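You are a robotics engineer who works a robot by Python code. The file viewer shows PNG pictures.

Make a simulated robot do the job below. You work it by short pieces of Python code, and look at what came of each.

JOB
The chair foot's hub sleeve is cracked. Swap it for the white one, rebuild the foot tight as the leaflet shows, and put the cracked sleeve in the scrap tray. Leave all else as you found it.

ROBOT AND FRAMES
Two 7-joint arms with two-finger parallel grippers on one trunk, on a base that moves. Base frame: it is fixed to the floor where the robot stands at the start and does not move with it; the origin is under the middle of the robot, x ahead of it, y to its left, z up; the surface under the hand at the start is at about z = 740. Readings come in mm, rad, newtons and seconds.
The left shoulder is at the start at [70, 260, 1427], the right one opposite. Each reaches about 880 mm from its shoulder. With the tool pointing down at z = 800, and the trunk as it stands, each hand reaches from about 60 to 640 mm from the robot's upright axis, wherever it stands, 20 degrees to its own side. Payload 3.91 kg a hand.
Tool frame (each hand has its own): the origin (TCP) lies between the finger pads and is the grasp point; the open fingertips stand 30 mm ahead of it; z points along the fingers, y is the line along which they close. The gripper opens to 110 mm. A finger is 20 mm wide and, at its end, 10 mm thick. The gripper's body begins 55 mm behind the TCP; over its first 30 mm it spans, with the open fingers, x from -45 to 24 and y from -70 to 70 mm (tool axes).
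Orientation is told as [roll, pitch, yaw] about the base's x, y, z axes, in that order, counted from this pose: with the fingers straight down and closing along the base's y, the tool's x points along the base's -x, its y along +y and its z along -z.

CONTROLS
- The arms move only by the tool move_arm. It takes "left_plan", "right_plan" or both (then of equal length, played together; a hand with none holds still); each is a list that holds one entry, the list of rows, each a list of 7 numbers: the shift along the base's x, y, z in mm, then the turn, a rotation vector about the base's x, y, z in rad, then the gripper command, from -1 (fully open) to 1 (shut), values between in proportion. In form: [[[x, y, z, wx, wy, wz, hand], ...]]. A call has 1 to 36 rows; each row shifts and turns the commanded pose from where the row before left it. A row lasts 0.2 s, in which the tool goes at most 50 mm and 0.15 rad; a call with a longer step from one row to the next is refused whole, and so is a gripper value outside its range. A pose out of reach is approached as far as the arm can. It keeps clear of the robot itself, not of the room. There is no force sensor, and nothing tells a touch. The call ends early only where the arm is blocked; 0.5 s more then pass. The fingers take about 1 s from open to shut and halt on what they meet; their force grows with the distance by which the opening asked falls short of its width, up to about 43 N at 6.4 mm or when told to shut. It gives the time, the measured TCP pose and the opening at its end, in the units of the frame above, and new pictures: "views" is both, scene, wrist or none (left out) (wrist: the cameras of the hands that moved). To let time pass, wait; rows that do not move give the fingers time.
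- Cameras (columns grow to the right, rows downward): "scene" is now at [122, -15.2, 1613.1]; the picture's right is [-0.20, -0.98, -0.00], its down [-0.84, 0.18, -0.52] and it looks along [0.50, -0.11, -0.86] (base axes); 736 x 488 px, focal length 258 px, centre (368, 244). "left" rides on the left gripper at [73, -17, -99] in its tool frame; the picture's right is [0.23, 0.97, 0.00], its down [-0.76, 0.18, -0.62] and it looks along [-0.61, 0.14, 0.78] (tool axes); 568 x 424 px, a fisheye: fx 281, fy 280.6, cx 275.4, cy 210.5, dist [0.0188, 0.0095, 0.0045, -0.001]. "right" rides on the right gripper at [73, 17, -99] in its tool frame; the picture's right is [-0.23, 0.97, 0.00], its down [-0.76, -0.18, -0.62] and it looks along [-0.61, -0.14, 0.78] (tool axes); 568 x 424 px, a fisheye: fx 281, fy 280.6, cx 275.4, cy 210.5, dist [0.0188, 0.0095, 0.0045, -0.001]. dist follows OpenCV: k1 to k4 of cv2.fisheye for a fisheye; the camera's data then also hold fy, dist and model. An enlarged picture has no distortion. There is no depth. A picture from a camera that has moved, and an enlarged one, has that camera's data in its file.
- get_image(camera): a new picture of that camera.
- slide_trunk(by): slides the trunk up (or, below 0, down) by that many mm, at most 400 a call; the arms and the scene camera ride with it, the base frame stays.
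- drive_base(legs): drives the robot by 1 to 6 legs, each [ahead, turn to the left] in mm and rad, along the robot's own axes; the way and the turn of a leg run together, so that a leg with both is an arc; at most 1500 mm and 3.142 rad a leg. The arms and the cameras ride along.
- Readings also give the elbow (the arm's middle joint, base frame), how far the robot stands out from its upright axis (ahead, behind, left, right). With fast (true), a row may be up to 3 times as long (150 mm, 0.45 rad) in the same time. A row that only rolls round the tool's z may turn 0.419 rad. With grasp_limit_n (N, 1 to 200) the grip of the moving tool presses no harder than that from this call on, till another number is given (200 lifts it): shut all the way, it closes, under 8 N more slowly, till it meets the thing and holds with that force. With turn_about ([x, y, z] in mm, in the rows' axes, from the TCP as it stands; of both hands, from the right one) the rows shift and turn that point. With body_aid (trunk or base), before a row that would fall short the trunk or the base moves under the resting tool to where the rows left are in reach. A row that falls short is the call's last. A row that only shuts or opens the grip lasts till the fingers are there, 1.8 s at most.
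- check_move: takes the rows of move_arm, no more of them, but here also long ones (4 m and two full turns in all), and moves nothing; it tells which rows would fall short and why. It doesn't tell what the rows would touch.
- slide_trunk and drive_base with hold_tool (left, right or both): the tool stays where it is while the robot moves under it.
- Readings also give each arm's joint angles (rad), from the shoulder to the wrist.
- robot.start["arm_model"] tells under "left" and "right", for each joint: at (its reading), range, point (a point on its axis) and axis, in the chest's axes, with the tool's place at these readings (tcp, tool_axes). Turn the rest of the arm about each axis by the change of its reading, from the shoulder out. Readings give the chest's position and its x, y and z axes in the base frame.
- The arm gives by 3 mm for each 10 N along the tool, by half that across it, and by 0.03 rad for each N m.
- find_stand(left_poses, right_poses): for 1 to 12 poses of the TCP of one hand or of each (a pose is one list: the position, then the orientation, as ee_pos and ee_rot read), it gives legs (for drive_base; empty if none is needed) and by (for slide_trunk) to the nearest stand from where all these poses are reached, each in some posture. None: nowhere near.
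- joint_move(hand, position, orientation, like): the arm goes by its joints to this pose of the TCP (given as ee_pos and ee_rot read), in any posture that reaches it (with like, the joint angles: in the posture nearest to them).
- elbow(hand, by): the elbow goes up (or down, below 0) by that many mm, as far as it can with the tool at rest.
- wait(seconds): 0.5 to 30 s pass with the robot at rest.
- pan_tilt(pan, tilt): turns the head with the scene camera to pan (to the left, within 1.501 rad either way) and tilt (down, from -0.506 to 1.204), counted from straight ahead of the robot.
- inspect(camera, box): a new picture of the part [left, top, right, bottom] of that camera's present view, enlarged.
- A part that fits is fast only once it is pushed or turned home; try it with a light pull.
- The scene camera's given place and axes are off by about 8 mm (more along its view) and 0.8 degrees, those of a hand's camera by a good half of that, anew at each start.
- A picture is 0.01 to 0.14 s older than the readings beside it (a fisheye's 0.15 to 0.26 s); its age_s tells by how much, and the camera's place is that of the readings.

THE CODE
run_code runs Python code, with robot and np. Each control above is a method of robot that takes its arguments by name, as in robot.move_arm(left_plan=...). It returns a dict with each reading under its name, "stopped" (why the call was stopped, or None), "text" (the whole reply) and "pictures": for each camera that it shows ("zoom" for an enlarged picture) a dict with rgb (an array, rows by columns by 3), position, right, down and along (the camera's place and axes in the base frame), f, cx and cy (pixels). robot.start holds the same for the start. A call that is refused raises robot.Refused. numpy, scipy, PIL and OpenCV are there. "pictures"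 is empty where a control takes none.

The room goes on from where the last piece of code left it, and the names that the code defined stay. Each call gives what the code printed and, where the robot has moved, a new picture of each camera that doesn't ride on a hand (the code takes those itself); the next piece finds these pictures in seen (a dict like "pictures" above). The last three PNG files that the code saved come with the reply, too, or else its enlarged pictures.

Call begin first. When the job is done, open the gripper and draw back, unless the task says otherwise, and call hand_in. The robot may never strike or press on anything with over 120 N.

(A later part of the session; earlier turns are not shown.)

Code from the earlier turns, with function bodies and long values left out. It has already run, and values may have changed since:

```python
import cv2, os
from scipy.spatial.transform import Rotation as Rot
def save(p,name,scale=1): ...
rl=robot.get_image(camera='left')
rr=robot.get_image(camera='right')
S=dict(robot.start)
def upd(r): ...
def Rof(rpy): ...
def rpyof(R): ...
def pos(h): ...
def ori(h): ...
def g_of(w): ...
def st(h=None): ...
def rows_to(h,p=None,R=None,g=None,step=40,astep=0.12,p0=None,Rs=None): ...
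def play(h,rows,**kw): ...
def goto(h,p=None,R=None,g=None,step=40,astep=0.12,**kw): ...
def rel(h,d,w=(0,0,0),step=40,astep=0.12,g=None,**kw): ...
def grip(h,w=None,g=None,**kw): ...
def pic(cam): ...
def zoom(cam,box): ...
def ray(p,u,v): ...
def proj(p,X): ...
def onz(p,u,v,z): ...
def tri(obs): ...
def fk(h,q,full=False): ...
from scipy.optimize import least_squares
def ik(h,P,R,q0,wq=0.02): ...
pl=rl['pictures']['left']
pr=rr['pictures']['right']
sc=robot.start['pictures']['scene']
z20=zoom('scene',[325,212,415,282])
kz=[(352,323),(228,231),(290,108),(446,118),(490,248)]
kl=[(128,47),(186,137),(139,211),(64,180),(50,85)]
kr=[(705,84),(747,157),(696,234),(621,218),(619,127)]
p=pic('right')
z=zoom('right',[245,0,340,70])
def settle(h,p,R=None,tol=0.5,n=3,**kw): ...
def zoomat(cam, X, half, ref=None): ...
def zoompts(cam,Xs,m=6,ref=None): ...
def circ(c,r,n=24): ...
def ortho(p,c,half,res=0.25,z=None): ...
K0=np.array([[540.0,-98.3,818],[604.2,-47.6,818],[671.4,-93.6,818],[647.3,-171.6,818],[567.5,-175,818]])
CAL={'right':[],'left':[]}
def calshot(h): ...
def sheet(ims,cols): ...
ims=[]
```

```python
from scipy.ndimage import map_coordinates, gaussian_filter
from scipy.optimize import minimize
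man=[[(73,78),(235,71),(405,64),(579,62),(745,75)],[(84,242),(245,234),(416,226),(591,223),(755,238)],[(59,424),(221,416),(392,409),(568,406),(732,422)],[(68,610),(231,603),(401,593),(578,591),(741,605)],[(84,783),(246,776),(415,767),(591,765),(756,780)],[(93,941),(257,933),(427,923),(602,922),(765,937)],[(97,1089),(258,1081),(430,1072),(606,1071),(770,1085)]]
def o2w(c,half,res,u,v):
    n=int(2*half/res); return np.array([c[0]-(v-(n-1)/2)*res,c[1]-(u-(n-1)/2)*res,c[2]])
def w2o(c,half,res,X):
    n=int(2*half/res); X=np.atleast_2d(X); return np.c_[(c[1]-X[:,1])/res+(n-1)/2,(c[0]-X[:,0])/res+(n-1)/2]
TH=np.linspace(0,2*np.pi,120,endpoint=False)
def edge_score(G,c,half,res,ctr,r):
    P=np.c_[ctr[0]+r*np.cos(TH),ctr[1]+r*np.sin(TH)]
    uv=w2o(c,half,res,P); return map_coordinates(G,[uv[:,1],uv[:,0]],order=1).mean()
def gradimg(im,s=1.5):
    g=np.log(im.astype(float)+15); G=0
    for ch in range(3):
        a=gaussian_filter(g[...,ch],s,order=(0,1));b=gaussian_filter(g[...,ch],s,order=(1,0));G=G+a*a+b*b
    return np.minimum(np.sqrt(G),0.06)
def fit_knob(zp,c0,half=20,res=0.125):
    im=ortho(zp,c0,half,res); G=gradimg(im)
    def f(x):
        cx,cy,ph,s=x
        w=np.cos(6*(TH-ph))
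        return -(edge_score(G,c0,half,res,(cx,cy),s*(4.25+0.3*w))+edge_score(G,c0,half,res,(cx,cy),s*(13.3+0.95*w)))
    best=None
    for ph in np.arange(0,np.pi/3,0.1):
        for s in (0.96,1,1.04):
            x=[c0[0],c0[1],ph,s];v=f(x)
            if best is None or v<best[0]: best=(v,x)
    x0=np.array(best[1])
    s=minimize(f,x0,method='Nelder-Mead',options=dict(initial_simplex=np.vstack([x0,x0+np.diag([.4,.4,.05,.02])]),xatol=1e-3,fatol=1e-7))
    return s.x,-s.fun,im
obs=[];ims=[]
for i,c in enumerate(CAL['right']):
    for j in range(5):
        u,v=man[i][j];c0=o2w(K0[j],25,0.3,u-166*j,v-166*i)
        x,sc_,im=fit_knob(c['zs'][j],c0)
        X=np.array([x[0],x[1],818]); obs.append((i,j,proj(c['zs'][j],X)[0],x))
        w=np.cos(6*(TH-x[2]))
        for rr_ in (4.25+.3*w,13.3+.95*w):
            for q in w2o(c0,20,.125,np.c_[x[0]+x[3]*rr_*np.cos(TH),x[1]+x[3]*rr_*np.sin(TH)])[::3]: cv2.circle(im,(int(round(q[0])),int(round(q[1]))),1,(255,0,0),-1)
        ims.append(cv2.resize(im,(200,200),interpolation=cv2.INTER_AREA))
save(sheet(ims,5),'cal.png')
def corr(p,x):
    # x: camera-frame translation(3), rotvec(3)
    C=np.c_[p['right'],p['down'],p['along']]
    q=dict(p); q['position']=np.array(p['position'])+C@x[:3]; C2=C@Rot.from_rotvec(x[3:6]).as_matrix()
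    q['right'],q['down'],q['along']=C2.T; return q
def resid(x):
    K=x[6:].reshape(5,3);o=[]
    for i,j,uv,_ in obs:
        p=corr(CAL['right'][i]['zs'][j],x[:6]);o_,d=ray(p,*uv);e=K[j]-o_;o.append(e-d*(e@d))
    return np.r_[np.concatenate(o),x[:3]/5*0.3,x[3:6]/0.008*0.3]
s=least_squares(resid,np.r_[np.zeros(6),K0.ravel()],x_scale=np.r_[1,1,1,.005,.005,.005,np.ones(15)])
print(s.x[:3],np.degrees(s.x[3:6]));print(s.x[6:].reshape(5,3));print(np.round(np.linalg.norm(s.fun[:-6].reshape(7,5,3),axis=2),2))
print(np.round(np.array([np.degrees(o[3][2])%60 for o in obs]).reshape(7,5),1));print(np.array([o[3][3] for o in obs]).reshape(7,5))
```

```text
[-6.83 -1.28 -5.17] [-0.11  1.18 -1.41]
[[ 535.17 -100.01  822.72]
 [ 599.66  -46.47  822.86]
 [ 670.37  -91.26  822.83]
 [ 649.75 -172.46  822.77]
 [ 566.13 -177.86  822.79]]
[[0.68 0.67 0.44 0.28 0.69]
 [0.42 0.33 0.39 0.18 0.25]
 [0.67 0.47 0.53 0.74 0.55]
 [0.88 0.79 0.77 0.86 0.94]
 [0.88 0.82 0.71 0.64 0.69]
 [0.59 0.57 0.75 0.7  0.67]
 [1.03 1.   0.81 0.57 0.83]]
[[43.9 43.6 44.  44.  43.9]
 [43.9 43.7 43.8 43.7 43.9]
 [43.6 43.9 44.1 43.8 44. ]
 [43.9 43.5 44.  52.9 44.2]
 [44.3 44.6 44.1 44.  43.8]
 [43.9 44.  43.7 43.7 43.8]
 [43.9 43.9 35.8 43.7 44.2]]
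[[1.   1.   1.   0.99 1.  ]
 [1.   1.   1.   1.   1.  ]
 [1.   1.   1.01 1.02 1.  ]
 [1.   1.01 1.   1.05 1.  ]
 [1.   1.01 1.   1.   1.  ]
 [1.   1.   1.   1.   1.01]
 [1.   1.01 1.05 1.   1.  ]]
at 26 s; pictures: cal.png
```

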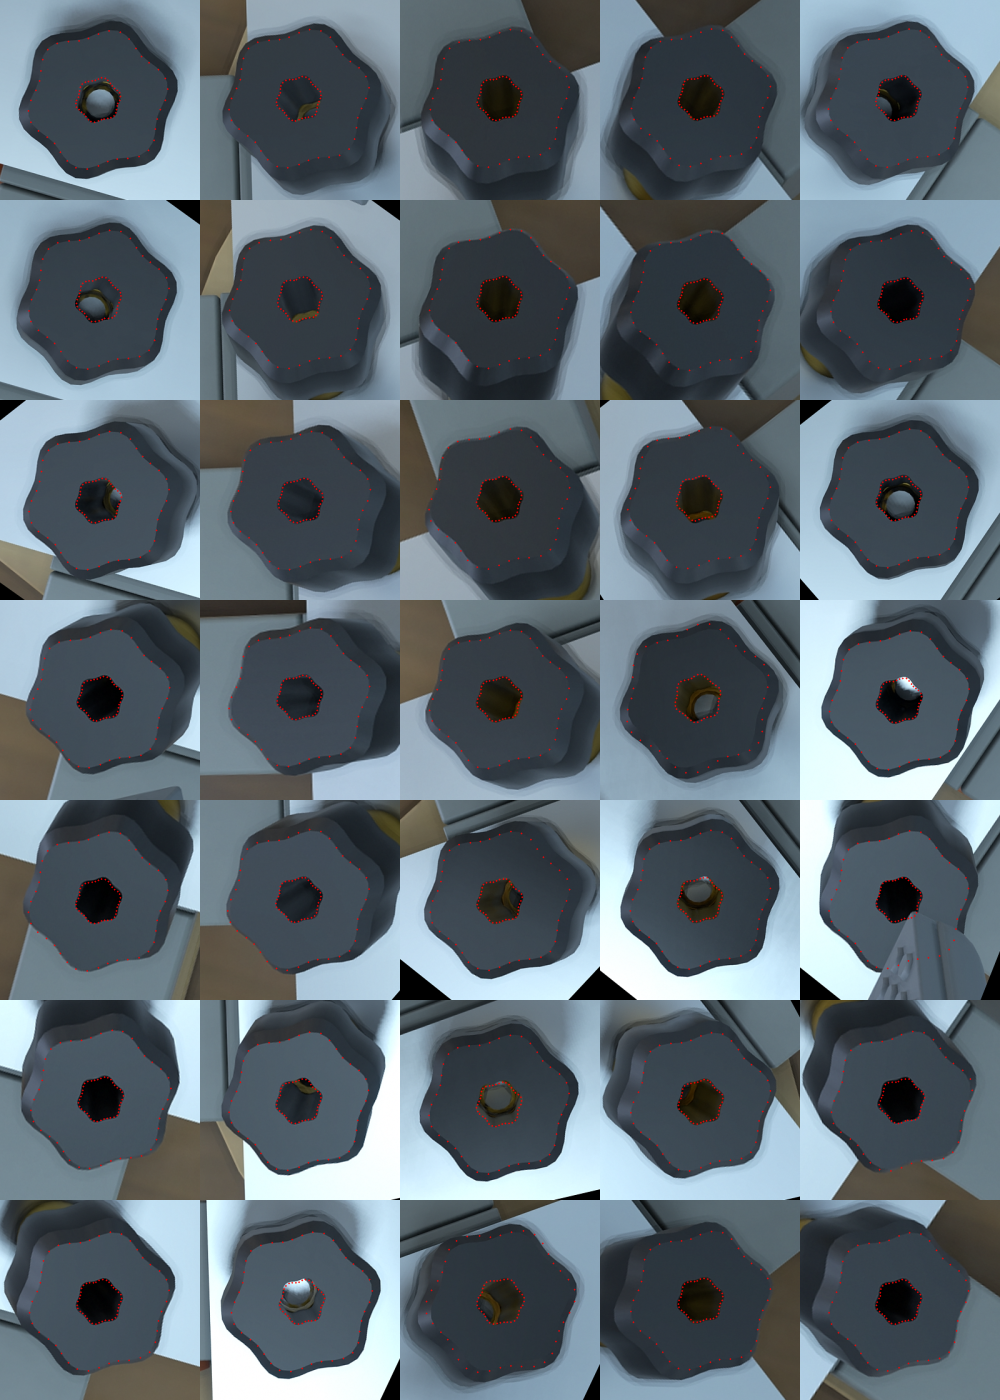

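```python
def yawto(h,P,rpy,cur_yaw,step=40):
    # go to pose with an explicit (unwrapped) yaw path
    dy=rpy[2]-cur_yaw
    n=int(np.ceil(abs(dy)/2.0))
    for i in range(1,n):
        r=rel(h,[0,0,0],[0,0,dy/n],astep=0.3)
    return goto(h,P,rpy,step=step)
r=rel('right',[0,0,30]); r=rel('right',[0,0,0],[0,0,-4.5],astep=0.35); st('right')
views=[((600,-230,950),(0,0,0)),((540,-20,950),(0,0,0)),((500,-130,950),(0,0,0)),((560,-120,920),(0,-0.45,0)),((600,-170,920),(0.4,0,0)),((590,-70,930),(-0.35,0,0)),((600,-120,900),(0,0.2,0))]
for P,rpy in views:
    ck=robot.check_move(right_plan=[rows_to('right',P,rpy)])['text']
    if 'short' in ck: print(P,ck); continue
    r=goto('right',P,rpy); st('right')
    calshot('right')
print(len(CAL['right']))
```

```text
right [603.9 -99.6 959.9] [-0.01  0.    0.  ] open 110.2 q [ 1.08 -0.01 -1.03  0.57 -1.38 -0.7   1.94] t 30.0
right [ 601.4 -230.1  949.4] [-0. -0.  0.] open 110.2 q [ 1.01  0.28 -0.98  0.78 -1.43 -0.65  1.87] t 31.5
right [535.5 -21.7 950.7] [-0. -0.  0.] open 110.2 q [ 1.13 -0.04 -1.49  0.91 -1.37 -0.41  2.47] t 33.7
right [ 499.3 -129.4  949.9] [ 0.01  0.   -0.01] open 110.2 q [ 1.18  0.29 -1.67  1.41 -1.29 -0.33  2.67] t 35.4
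right [ 561.5 -120.5  920.4] [-0.   -0.45  0.  ] open 110.2 q [ 1.12  0.3  -1.79  1.43 -0.87 -0.76  2.51] t 37.3
right [ 601.  -169.3  922.2] [ 0.4 -0.   0. ] open 110.2 q [ 1.15  0.34 -1.69  0.89 -0.92  0.19  2.12] t 39.4
right [588.7 -68.8 929. ] [-0.35  0.   -0.  ] open 110.2 q [ 0.86 -0.2  -0.59  0.55 -0.74 -1.55  1.26] t 44.2
right [ 600.8 -120.6  898.9] [ 0.   0.2 -0. ] open 110.2 q [ 0.94 -0.12 -0.21  0.24 -0.64 -1.34  0.82] t 46.0
14
at 47 s; pictures: scene, 149_zoom.png, 150_zoom.png, 151_zoom.png
```

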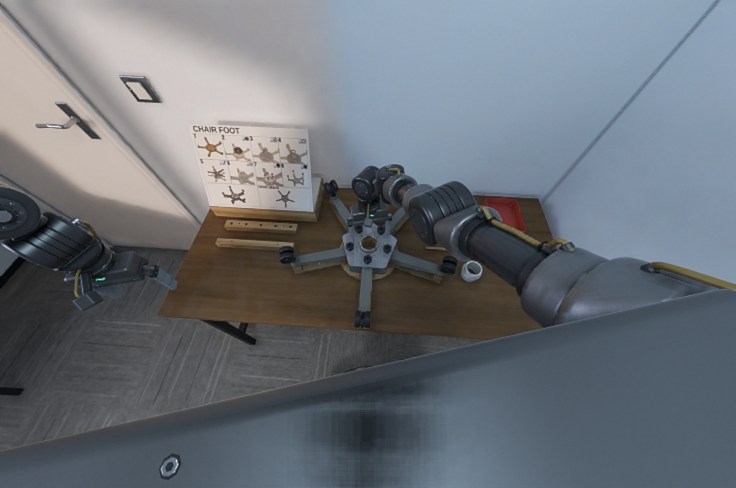

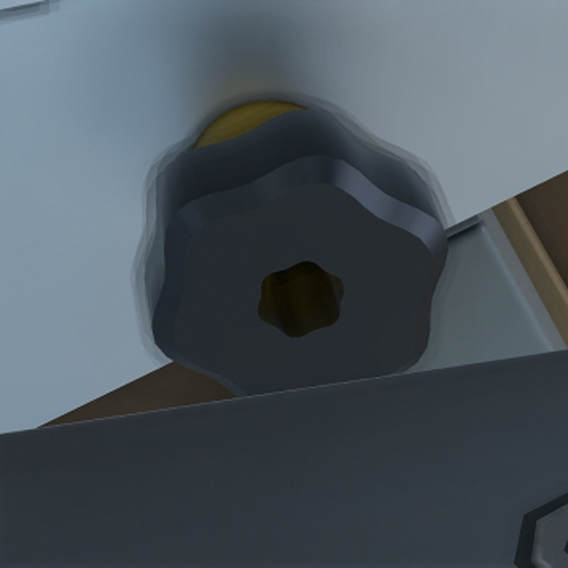

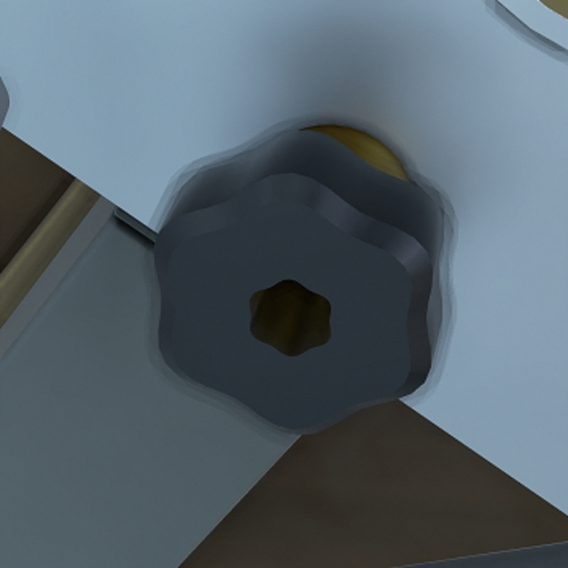

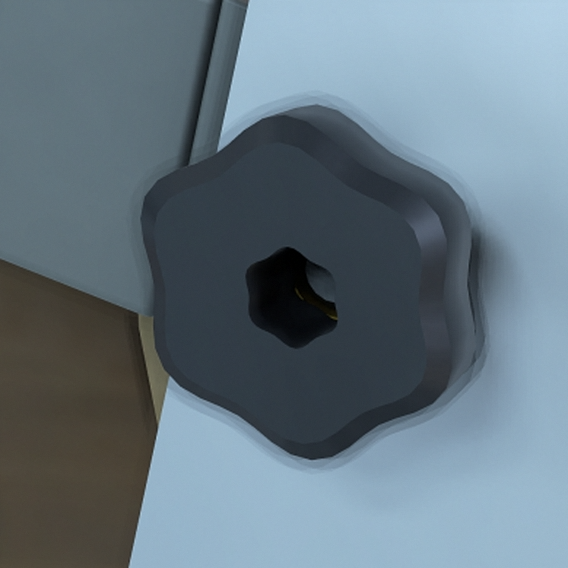

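```python
r=goto('right',[560,-200,1000],[0,0,0]);st('right')
XC={'right':s.x[:6].copy(),'left':np.zeros(6)}; KK=s.x[6:].reshape(5,3).copy()
def fit_knob2(zp,c0,ph0=None,search=3,half=20,res=0.125,sc0=0.975):
    im=ortho(zp,c0,half,res); G=gradimg(im); Gc=gaussian_filter(G,2)
    def f(x,G=G):
        cx,cy,ph,s=x
        w=np.cos(6*(TH-ph))
        return -(edge_score(G,c0,half,res,(cx,cy),s*(4.25+0.3*w))+edge_score(G,c0,half,res,(cx,cy),s*(13.3+0.95*w)))
    best=None
    for ph in (np.arange(0,np.pi/3,0.1) if ph0 is None else [ph0]):
        for dx in np.arange(-search,search+.01,.4):
            for dy in np.arange(-search,search+.01,.4):
                x=[c0[0]+dx,c0[1]+dy,ph,sc0];v=f(x,Gc)
                if best is None or v<best[0]: best=(v,x)
    x0=np.array(best[1])
    s=minimize(f,x0,method='Nelder-Mead',options=dict(initial_simplex=np.vstack([x0,x0+np.diag([.2,.2,.03,.01])]),xatol=1e-3,fatol=1e-7))
    return s.x,-s.fun,im
def drawknob(im,c0,x,half=20,res=.125):
    im=im.copy();w=np.cos(6*(TH-x[2]))
    for rr_ in (4.25+.3*w,13.3+.95*w):
        for q in w2o(c0,half,res,np.c_[x[0]+x[3]*rr_*np.cos(TH),x[1]+x[3]*rr_*np.sin(TH)])[::3]: cv2.circle(im,(int(round(q[0])),int(round(q[1]))),1,(255,0,0),-1)
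    return im
def collect(h,search=3):
    obs=[];ims=[]
    for i,c in enumerate(CAL[h]):
        for j in range(5):
            if c['zs'][j] is None: ims.append(np.zeros((130,130,3),np.uint8));continue
            zp=corr(c['zs'][j],XC[h]);x,sc_,im=fit_knob2(zp,KK[j],np.radians(45.7),search)
            obs.append((i,j,proj(zp,[x[0],x[1],KK[j][2]])[0],x,sc_)); ims.append(cv2.resize(drawknob(im,KK[j],x),(130,130),interpolation=cv2.INTER_AREA))
    return obs,ims
obs,ims=collect('right');save(sheet(ims,10),'cal.png')
def solve(h,obs,fixK=False):
    def resid(x):
        K=KK if fixK else x[6:].reshape(5,3);o=[]
        for i,j,uv,*_ in obs:
            p=corr(CAL[h][i]['zs'][j],x[:6]);o_,d=ray(p,*uv);e=K[j]-o_;o.append(e-d*(e@d))
        return np.r_[np.concatenate(o),x[:3]/4*0.5,x[3:6]/0.008*0.5]
    s=least_squares(resid,np.r_[XC[h],KK.ravel()],x_scale=np.r_[1,1,1,.005,.005,.005,np.ones(15)],loss='soft_l1',f_scale=0.7)
    print(s.x[:3],np.degrees(s.x[3:6]));print(s.x[6:].reshape(5,3))
    E=s.fun[:-6].reshape(-1,3)
    for i in range(len(CAL[h])):
        m=[k for k,o in enumerate(obs) if o[0]==i]
        if m: print(i,E[m].mean(0),np.linalg.norm(E[m]-E[m].mean(0),axis=1),np.round([np.degrees(obs[k][3][2]) for k in m],1),np.round([obs[k][3][3] for k in m],3))
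    return s
s=solve('right',obs)
```

```text
right [ 562.1 -196.3  997.9] [ 0.    0.01 -0.  ] open 110.2 q [ 0.52 -0.21  0.29  1.41 -0.84 -2.01  0.64] t 48.1
[-1.94  1.49 -8.14] [-0.33 -0.1  -0.9 ]
[[ 536.72  -98.91  830.9 ]
 [ 601.2   -47.57  830.64]
 [ 669.83  -92.79  830.05]
 [ 647.95 -172.26  830.9 ]
 [ 565.86 -176.06  831.  ]]
0 [-0.55  0.05 -0.17] [0.19 0.17 0.25 0.13 0.18] [45.8 45.5 45.8 45.8 45.8] [0.99 0.99 0.99 0.99 0.99]
1 [ 0.17  0.46 -0.01] [0.16 0.26 0.25 0.08 0.16] [45.6 45.5 45.6 45.6 45.6] [1.   1.   1.   0.99 0.99]
2 [-0.08 -0.51 -0.19] [0.14 0.25 0.61 0.14 0.53] [45.4 45.7 46.1 45.6 45.9] [1.   0.99 1.01 0.99 0.99]
3 [0.18 0.86 0.24] [0.4  0.43 0.72 0.26 0.43] [45.8 45.4 45.9 45.9 46.3] [1.   1.   0.99 1.   1.  ]
4 [0.38 0.92 0.07] [0.26 0.51 0.33 0.25 0.5 ] [46.  46.2 45.9 45.9 45.7] [1.   1.   0.99 0.99 0.99]
5 [ 0.29 -0.62 -0.04] [0.14 0.31 0.26 0.3  0.16] [45.8 45.9 45.5 45.7 45.8] [0.99 0.99 1.   0.99 1.01]
6 [-0.13 -0.85  0.32] [0.25 0.27 0.41 0.29 0.36] [45.6 45.8 45.4 45.5 45.9] [0.99 1.   1.   1.   0.99]
7 [-0.4  -0.4  -0.27] [0.14 0.43 0.22 0.16 0.33] [45.7 46.1 46.5 45.8 45.7] [1.   1.   0.99 1.   1.  ]
8 [-0.23 -0.57  0.09] [0.25 0.39 0.69 0.83 0.35] [45.7 45.5 45.8 44.6 45.9] [0.99 0.99 0.99 0.99 0.99]
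9 [0.13 0.   0.17] [0.47 0.24 2.16 0.87 0.63] [45.7 45.1 45.8 45.5 45.5] [1.   1.   0.97 0.99 1.  ]
10 [0.43 0.83 0.31] [1.66 1.14 1.16 2.01 0.44] [45.9 45.7 46.4 45.2 45.5] [1.   1.   1.01 0.98 1.01]
11 [1.07 0.55 0.73] [4.22 1.31 1.03 3.   1.55] [46.9 45.6 45.9 39.4 46. ] [0.96 1.02 1.   1.05 1.01]
12 [-0.62  0.29 -0.48] [0.56 0.43 0.49 0.65 0.75] [45.7 45.5 45.6 45.7 47. ] [1. 1. 1. 1. 1.]
13 [0.2  0.11 0.15] [0.55 2.79 0.94 0.8  0.75] [44.9 46.3 45.7 45.6 45.8] [0.99 0.96 0.99 0.99 0.99]
at 48 s; pictures: scene, cal.png
```

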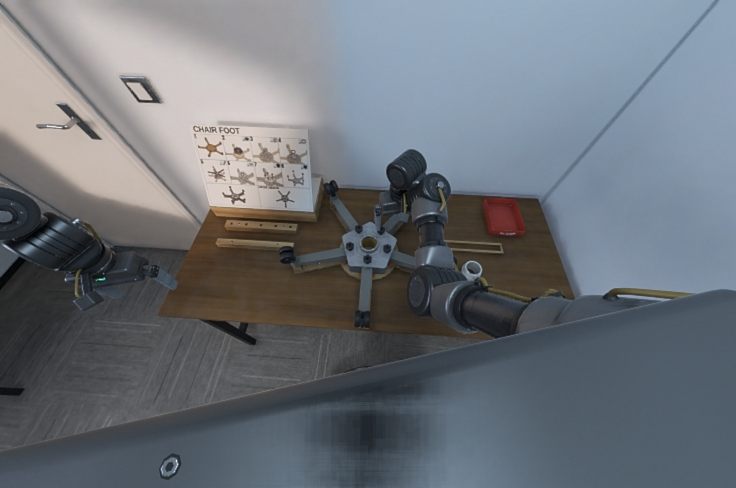

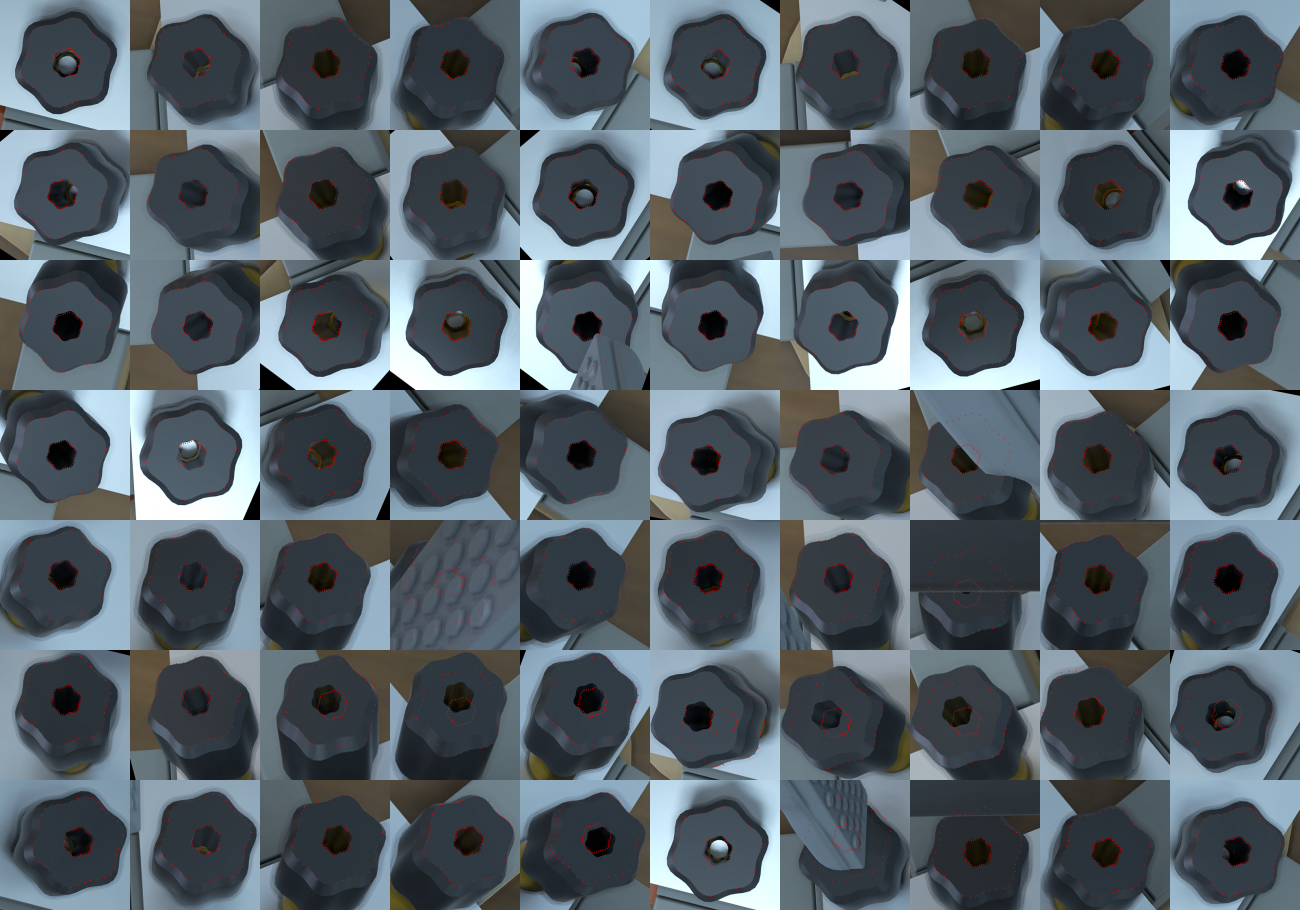

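```python
XC['right']=s.x[:6].copy();KK=s.x[6:].reshape(5,3).copy()
bad={(7,2),(8,3),(9,2),(13,1),(4,4)}
for it in range(2):
    obs,ims=collect('right',2.4)
    obs=[o for o in obs if (o[0],o[1]) not in bad]
    s=solve('right',obs);XC['right']=s.x[:6].copy();KK=s.x[6:].reshape(5,3).copy()
save(sheet(ims,10),'cal.png')
QR=np.array([1.389,0.632,-1.806,1.395,-1.208,-0.086,2.337])
r=upd(robot.joint_move(hand='right',position=[520,-350,1050],orientation=[0,0,0],like=list(QR)));st()
```

```text
[-2.46  4.43 -9.84] [-0.01  0.02 -0.94]
[[ 536.74  -98.79  833.45]
 [ 601.02  -47.26  833.05]
 [ 669.88  -92.64  832.77]
 [ 648.07 -172.12  833.51]
 [ 565.89 -175.87  833.72]]
0 [-0.51  0.3  -0.16] [0.15 0.2  0.17 0.25 0.11] [44.6 44.4 44.6 44.8 44.6] [0.97 0.97 0.98 0.98 0.98]
1 [ 0.19  0.67 -0.  ] [0.18 0.23 0.12 0.3  0.24] [44.5 44.5 44.6 44.6 44.6] [0.98 0.97 0.98 0.98 0.98]
2 [-0.17 -0.32 -0.14] [0.08 0.26 0.35 0.08 0.21] [44.3 44.7 44.9 44.5 44.2] [0.97 0.98 1.   0.98 0.98]
3 [0.12 0.98 0.3 ] [0.31 0.35 0.62 0.22 0.46] [45.4 44.3 45.  44.8 45. ] [0.99 0.99 0.99 0.98 0.98]
4 [0.53 0.94 0.11] [0.48 0.27 0.38 0.28] [44.8 45.3 44.8 44.6] [0.98 0.99 0.98 0.97]
5 [ 0.29 -0.51 -0.03] [0.13 0.34 0.22 0.23 0.3 ] [44.8 44.6 44.4 44.6 44.8] [0.98 0.98 0.98 0.97 0.99]
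6 [-0.02 -0.68  0.27] [0.3  0.22 0.33 0.31 0.27] [44.8 44.3 44.3 44.5 45.1] [0.98 0.99 0.98 0.97 0.98]
7 [-0.34 -0.36 -0.23] [0.07 0.25 0.32 0.17] [44.6 44.8 44.6 44.4] [0.97 0.97 1.   0.98]
8 [-0.33 -0.62  0.05] [0.08 0.15 0.17 0.24] [44.6 44.6 45.1 44.7] [0.98 0.98 0.98 0.98]
9 [-0.1   0.18 -0.07] [0.11 0.08 0.09 0.09] [44.6 44.2 44.6 44.4] [0.98 0.98 0.98 0.98]
10 [0.4  0.28 0.34] [0.39 0.16 0.23 0.29 0.19] [44.6 44.3 44.7 44.7 44.6] [0.98 0.98 0.98 0.98 0.98]
11 [ 0.15 -0.5  -0.2 ] [0.28 0.28 0.3  0.44 0.3 ] [44.6 44.8 44.5 44.9 44.5] [0.98 0.98 0.98 0.98 0.98]
12 [-0.43 -0.09 -0.25] [0.37 0.45 0.29 0.21 0.52] [44.6 44.6 44.5 44.4 44.8] [0.98 0.98 0.99 0.99 0.99]
13 [0.33 0.25 0.19] [0.51 0.49 0.44 0.37] [44.8 45.1 44.7 44.9] [0.97 0.97 0.97 0.97]
[-2.51  4.43 -9.82] [-0.01  0.03 -0.93]
[[ 536.75  -98.78  833.41]
 [ 601.03  -47.27  833.05]
 [ 669.89  -92.65  832.78]
 [ 648.07 -172.13  833.53]
 [ 565.87 -175.87  833.73]]
0 [-0.54  0.3  -0.17] [0.15 0.2  0.19 0.23 0.11] [44.6 44.5 44.7 44.4 44.7] [0.98 0.98 0.97 0.99 0.98]
1 [ 0.19  0.67 -0.  ] [0.18 0.23 0.11 0.29 0.24] [44.6 44.5 44.7 44.7 44.7] [0.98 0.98 0.98 0.97 0.98]
2 [-0.14 -0.32 -0.13] [0.08 0.26 0.37 0.08 0.32] [44.3 44.9 44.9 44.7 44.7] [0.98 0.97 0.99 0.98 0.98]
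3 [0.11 1.01 0.31] [0.43 0.39 0.62 0.21 0.43] [45.  45.1 45.  44.9 45.1] [0.97 0.99 0.98 0.98 0.97]
4 [0.53 0.93 0.11] [0.45 0.25 0.38 0.27] [45.3 45.1 44.9 44.7] [0.98 0.99 0.98 0.98]
5 [ 0.29 -0.53 -0.02] [0.13 0.32 0.24 0.24 0.32] [44.8 44.7 44.6 44.6 44.9] [0.98 0.98 0.98 0.97 0.99]
6 [-0.02 -0.69  0.27] [0.32 0.22 0.32 0.32 0.27] [44.9 44.7 44.3 44.6 45.2] [0.98 0.99 0.98 0.97 0.98]
7 [-0.35 -0.37 -0.24] [0.11 0.25 0.32 0.15] [44.6 44.8 44.7 44.6] [0.97 0.98 1.   0.98]
8 [-0.33 -0.62  0.06] [0.08 0.15 0.17 0.24] [44.8 44.6 45.1 45. ] [0.98 0.98 0.98 0.98]
9 [-0.1   0.18 -0.07] [0.11 0.08 0.11 0.09] [44.7 44.  44.7 44.3] [0.98 0.98 0.98 0.98]
10 [0.39 0.28 0.34] [0.39 0.16 0.22 0.31 0.18] [44.6 44.5 44.7 44.9 44.8] [0.98 0.97 0.97 0.98 0.98]
11 [ 0.14 -0.5  -0.2 ] [0.27 0.28 0.31 0.41 0.3 ] [44.9 45.  44.8 45.  44.8] [0.98 0.98 0.98 0.98 0.98]
12 [-0.43 -0.1  -0.25] [0.38 0.45 0.3  0.19 0.5 ] [44.6 44.5 44.6 44.5 44.8] [0.98 0.98 0.98 0.98 0.99]
13 [0.34 0.26 0.2 ] [0.52 0.47 0.46 0.36] [44.5 44.9 45.  45. ] [0.97 0.97 0.97 0.97]
left [ 450.   449.2 1059.6] [ 0. -0. -0.] open 110.0 q [ 1.24  1.09 -1.47  1.77 -1.41 -0.19  2.22] t 52.0
right [ 520.6 -351.4 1050.3] [ 0. -0.  0.] open 110.2 q [ 1.5   0.77 -1.88  1.62 -1.21 -0.07  2.42] t 52.0
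at 52 s; pictures: scene, cal.png
```

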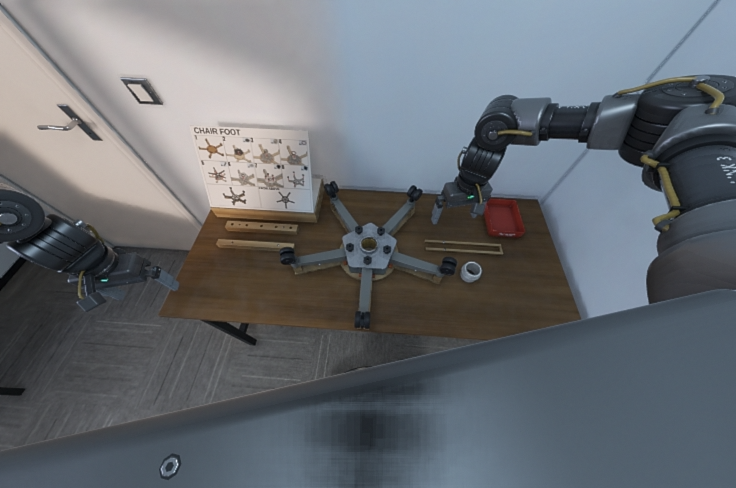

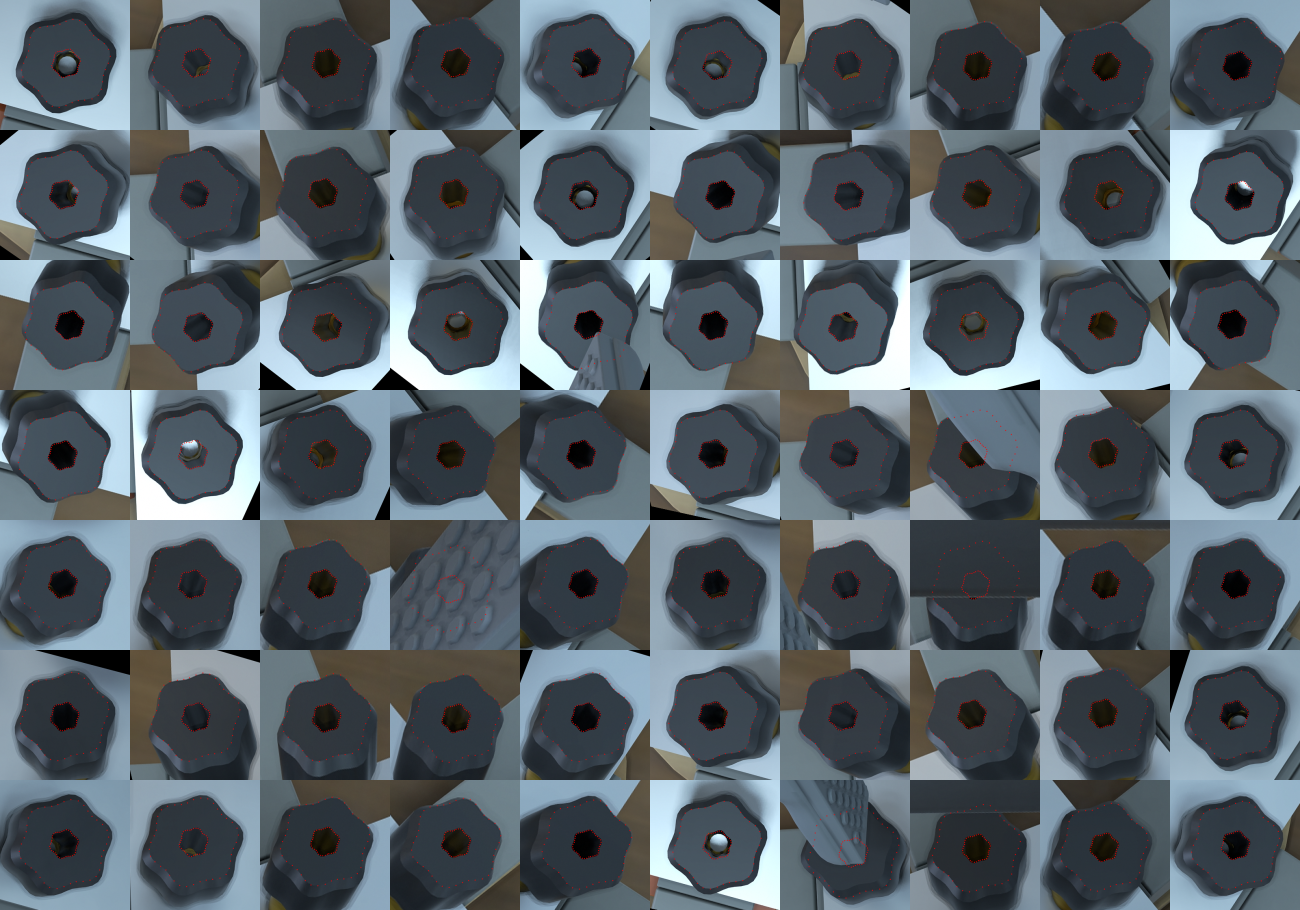

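```python
def resid2(x):
    K=x[7:].reshape(5,3);o=[]
    for i,j,uv,*_ in obs:
        p=corr(CAL['right'][i]['zs'][j],x[:6]);p['f']=p['f']*x[6];o_,d=ray(p,*uv);e=K[j]-o_;o.append(e-d*(e@d))
    return np.concatenate(o)
s2=least_squares(resid2,np.r_[XC['right'],1,KK.ravel()],x_scale=np.r_[1,1,1,.005,.005,.005,.01,np.ones(15)])
print(s2.x[:3],np.degrees(s2.x[3:6]),'%.4f'%s2.x[6],s2.x[7:].reshape(5,3),np.sqrt((s2.fun**2).mean()),np.sqrt((resid2(np.r_[XC['right'],1,KK.ravel()])**2).mean()))
def t2w(h,X): return pos(h)+np.atleast_2d(np.array(X,float))@ori(h).T
def mark(im,uv,col=(255,0,0),r=2):
    for q in np.atleast_2d(uv):
        if np.all(np.isfinite(q)) and abs(q).max()<1e5: cv2.circle(im,(int(round(q[0])),int(round(q[1]))),r,col,-1)
ims=[]
for w in (110,40,0):
    grip('right',w); upd(robot.wait(seconds=0.5)); ww=S['right_opening']; print(ww)
    ref=pic('right')
    for sg in ((-1,1) if w>0 else (1,)):
        T=t2w('right',[[x,sg*(ww/2+t),z] for x in(-10,10) for t in (0,10) for z in (30,0)])
        zp=zoompts('right',T,14,ref); im=zp['rgb'].copy()
        mark(im,proj(zp,T),(255,0,0),3);mark(im,proj(corr(zp,XC['right']),T),(0,255,0),3);ims.append(im)
save(sheet(ims,3),'cal.png')
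```

```text
[-2.77  4.5  -8.15] [-0.03  0.08 -0.93] 0.9910 [[ 536.8   -98.97  833.51]
 [ 600.99  -47.28  833.27]
 [ 669.84  -92.61  833.08]
 [ 648.12 -172.21  833.66]
 [ 565.94 -176.02  833.81]] 0.4139385495717038 0.42113615952472955
110.2
40.1
0.0
at 56 s; pictures: scene, cal.png
```

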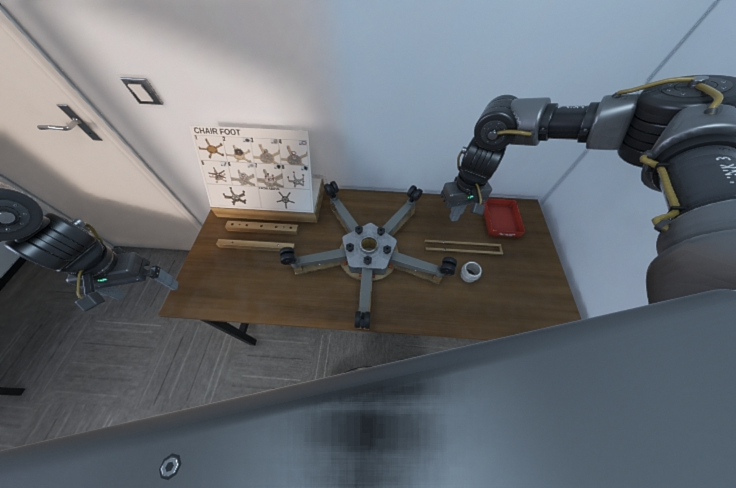

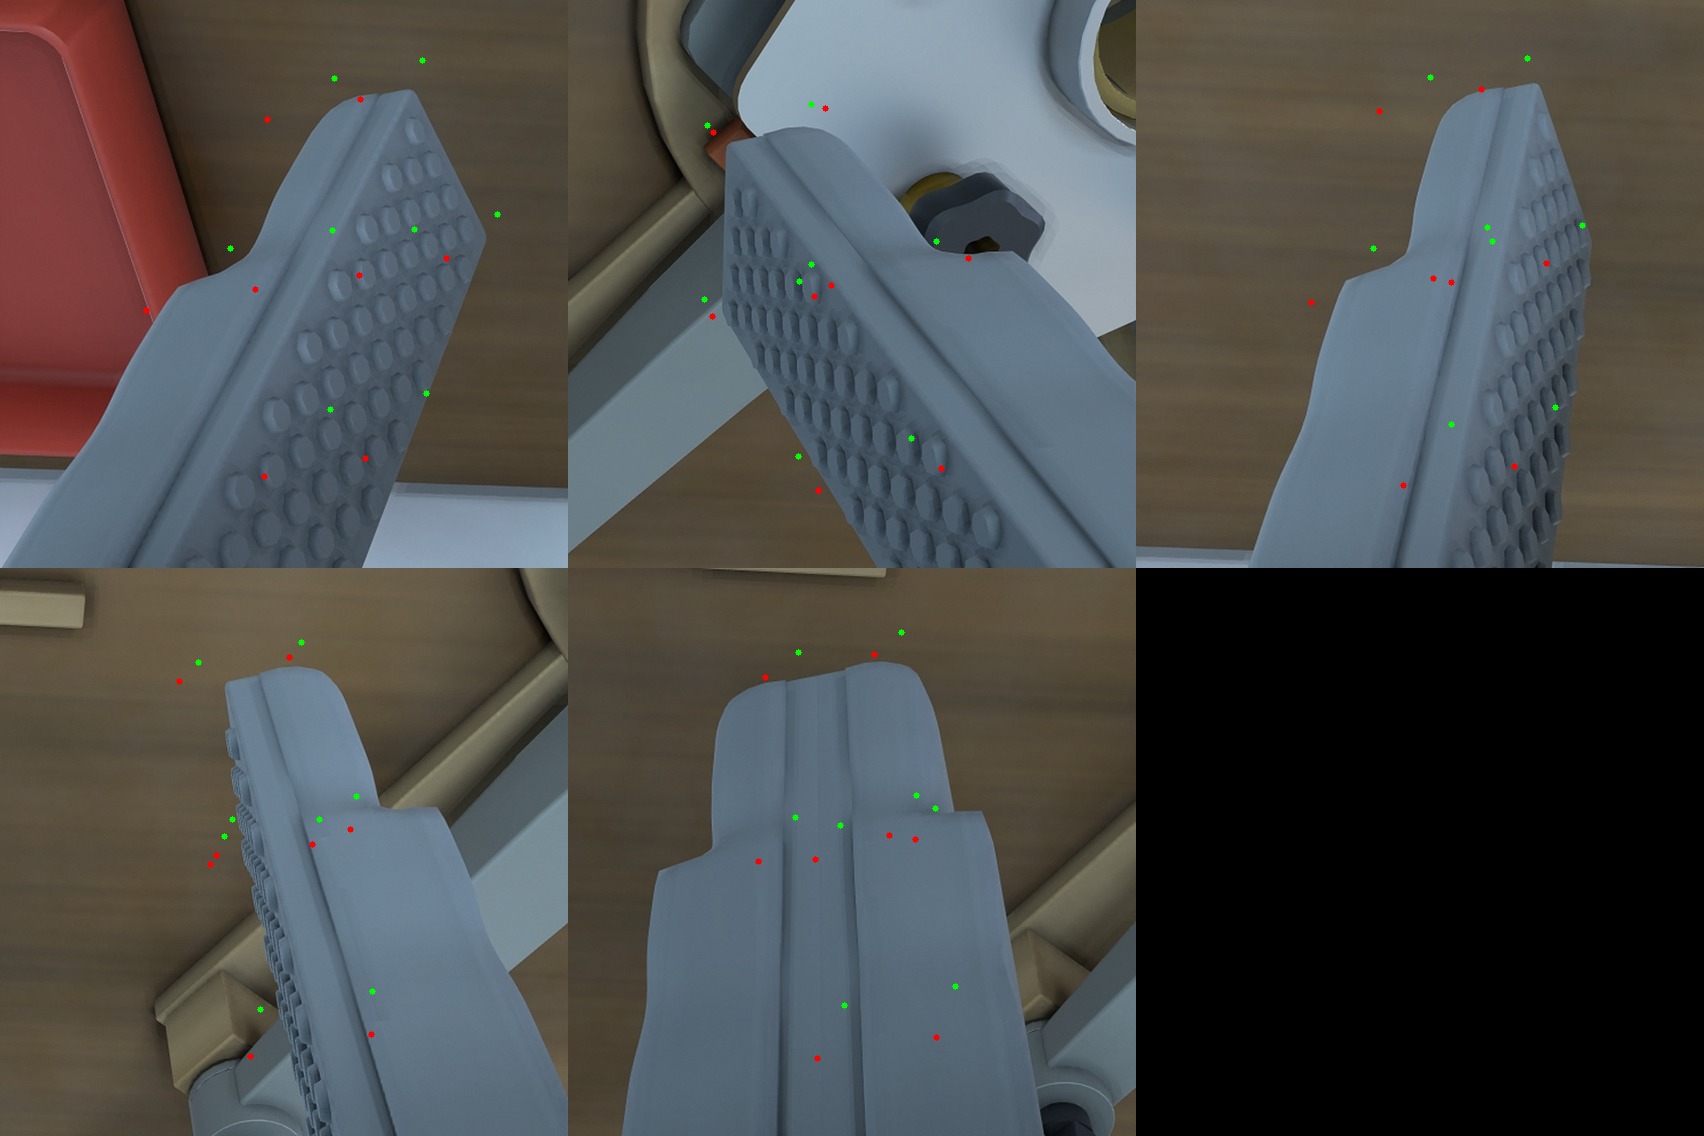

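```python
grip('right',110)
r=upd(robot.slide_trunk(by=-170,hold_tool='both'));st();print(S['chest position'],S['right_elbow'],S['left_elbow'])
def cp(h,ref=None): return corr(ref or pic(h),XC[h])
def cz(h,Xs,m=6):
    ref=pic(h); return corr(zoompts(h,Xs,m,corr(ref,XC[h])),XC[h])
def grid(im,c,half,res,step=10,col=(255,255,0)):
    im=im.copy();n=im.shape[0]
    for X in np.arange(np.ceil((c[0]-half)/step)*step,c[0]+half,step):
        v=int(round(w2o(c,half,res,[X,c[1]])[0,1]));cv2.line(im,(0,v),(8,v),col,1);cv2.putText(im,'%d'%X,(10,v+4),0,0.38,col,1)
        for Y in np.arange(np.ceil((c[1]-half)/step)*step,c[1]+half,step):
            u=int(round(w2o(c,half,res,[X,Y])[0,0]));cv2.circle(im,(u,v),1,col,-1)
    for Y in np.arange(np.ceil((c[1]-half)/step)*step,c[1]+half,step):
        u=int(round(w2o(c,half,res,[c[0],Y])[0,0]));cv2.line(im,(u,0),(u,8),col,1);cv2.putText(im,'%d'%Y,(u-14,20),0,0.38,col,1)
    return im
V={}
goto('right',[500,-440,940],[0,0,-0.26]);upd(robot.wait(seconds=0.5));st('right')
V['a']=cp('right');V['a_w']=cz('right',circ([444,-462,770],45));V['a_u']=cz('right',np.array([[590,-300,740],[500,-620,740],[540,-300,740],[470,-620,740]]),10)
save(V['a'],'a.png',1.5);save(V['a_w'],'b.png');save(V['a_u'],'c.png')
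```

```text
left [ 450.3  451.3 1060.1] [ 0. -0. -0.] open 110.0 q [ 2.07  1.09 -2.05  1.94 -1.46  0.2   2.37] t 61.0
right [ 520.7 -349.3 1048.3] [ 0. -0.  0.] open 109.4 q [ 1.86  0.8  -1.85  1.77 -1.46  0.18  2.52] t 61.0
[0.4, 0.4, 1262.2] [344.0, -511.5, 1334.3] [254.7, 582.7, 1344.7]
right [ 500.3 -442.4  942.8] [ 0.   -0.   -0.27] open 109.4 q [ 1.78  0.95 -2.11  1.69 -1.19  0.07  2.56] t 63.6
at 64 s; pictures: scene, a.png, b.png, c.png
```

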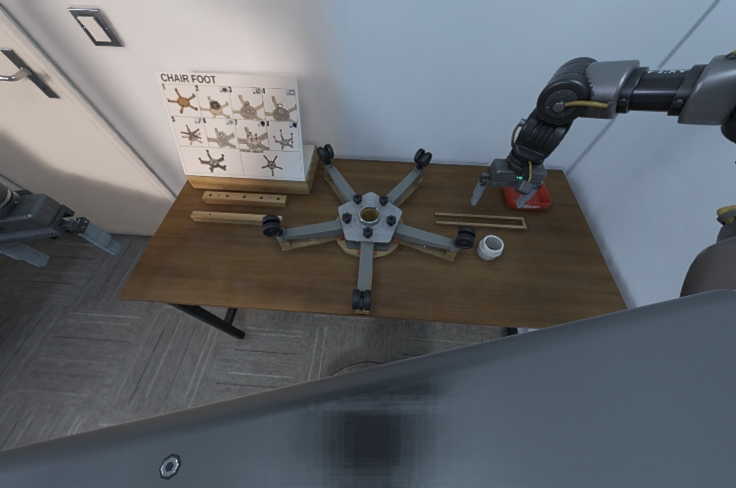

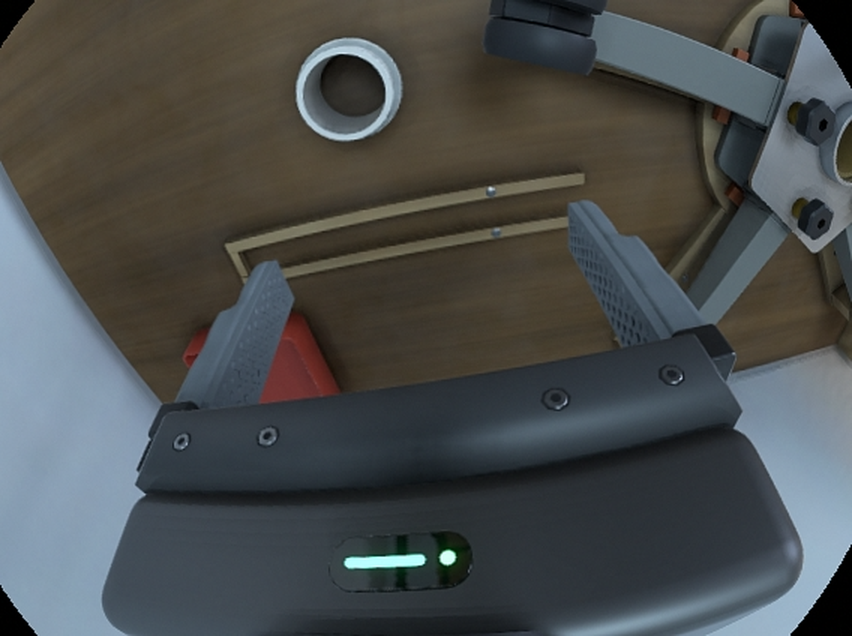

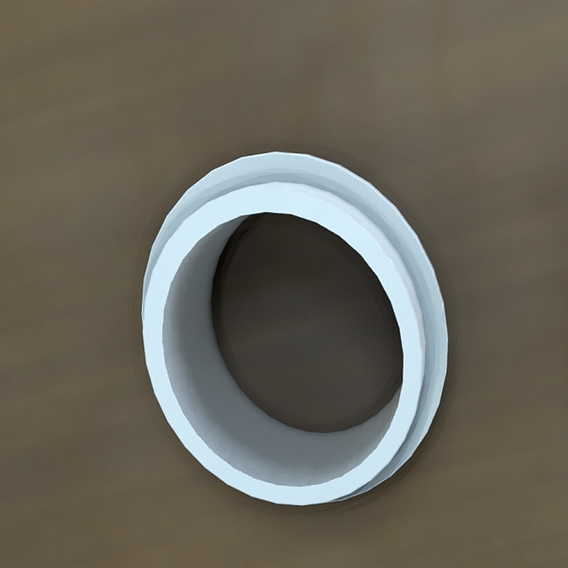

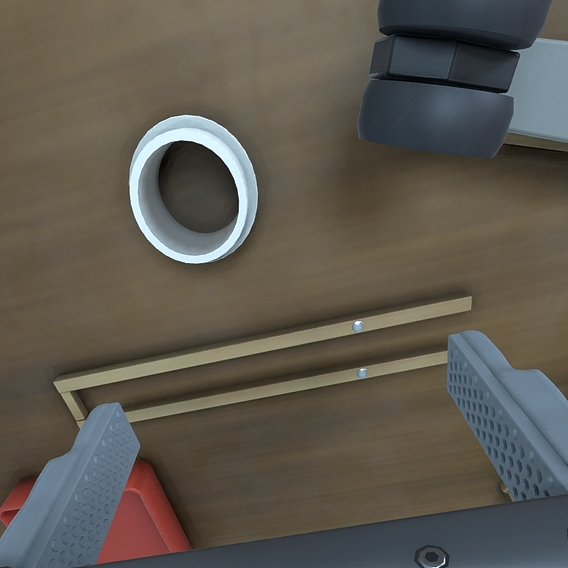

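```python
def cyl(c,r,z0,z1): return np.vstack([circ([c[0],c[1],z0],r),circ([c[0],c[1],z1],r)])
def chk(h,P,rpy):
    t=robot.check_move(**{h+'_plan':[rows_to(h,P,rpy)]})['text']
    if 'short' in t: print(P,t); return False
    return True
P,rpy=[370,-450,900],[0,-0.35,-0.26]
if chk('right',P,rpy):
    goto('right',P,rpy);upd(robot.wait(seconds=0.5));st('right');print(S['right_elbow'])
    V['b']=cp('right');V['b_w']=cz('right',cyl([444,-462],40,735,800));V['b_u']=cz('right',np.array([[590,-300,740],[500,-620,740],[540,-300,740],[470,-620,740]]),10)
    V['b_h']=cz('right',cyl([604,-117],110,740,840))
    save(sheet([V['b']['rgb'],V['b_w']['rgb'],V['b_u']['rgb'],V['b_h']['rgb']],2),'a.png')
```

```text
right [ 368.5 -447.9  899.2] [-0.01 -0.35 -0.25] open 109.4 q [ 1.62  1.33 -2.15  2.3  -0.98 -0.65  2.63] t 66.0
[183.9, -621.4, 1248.0]
at 66 s; pictures: scene, a.png
```

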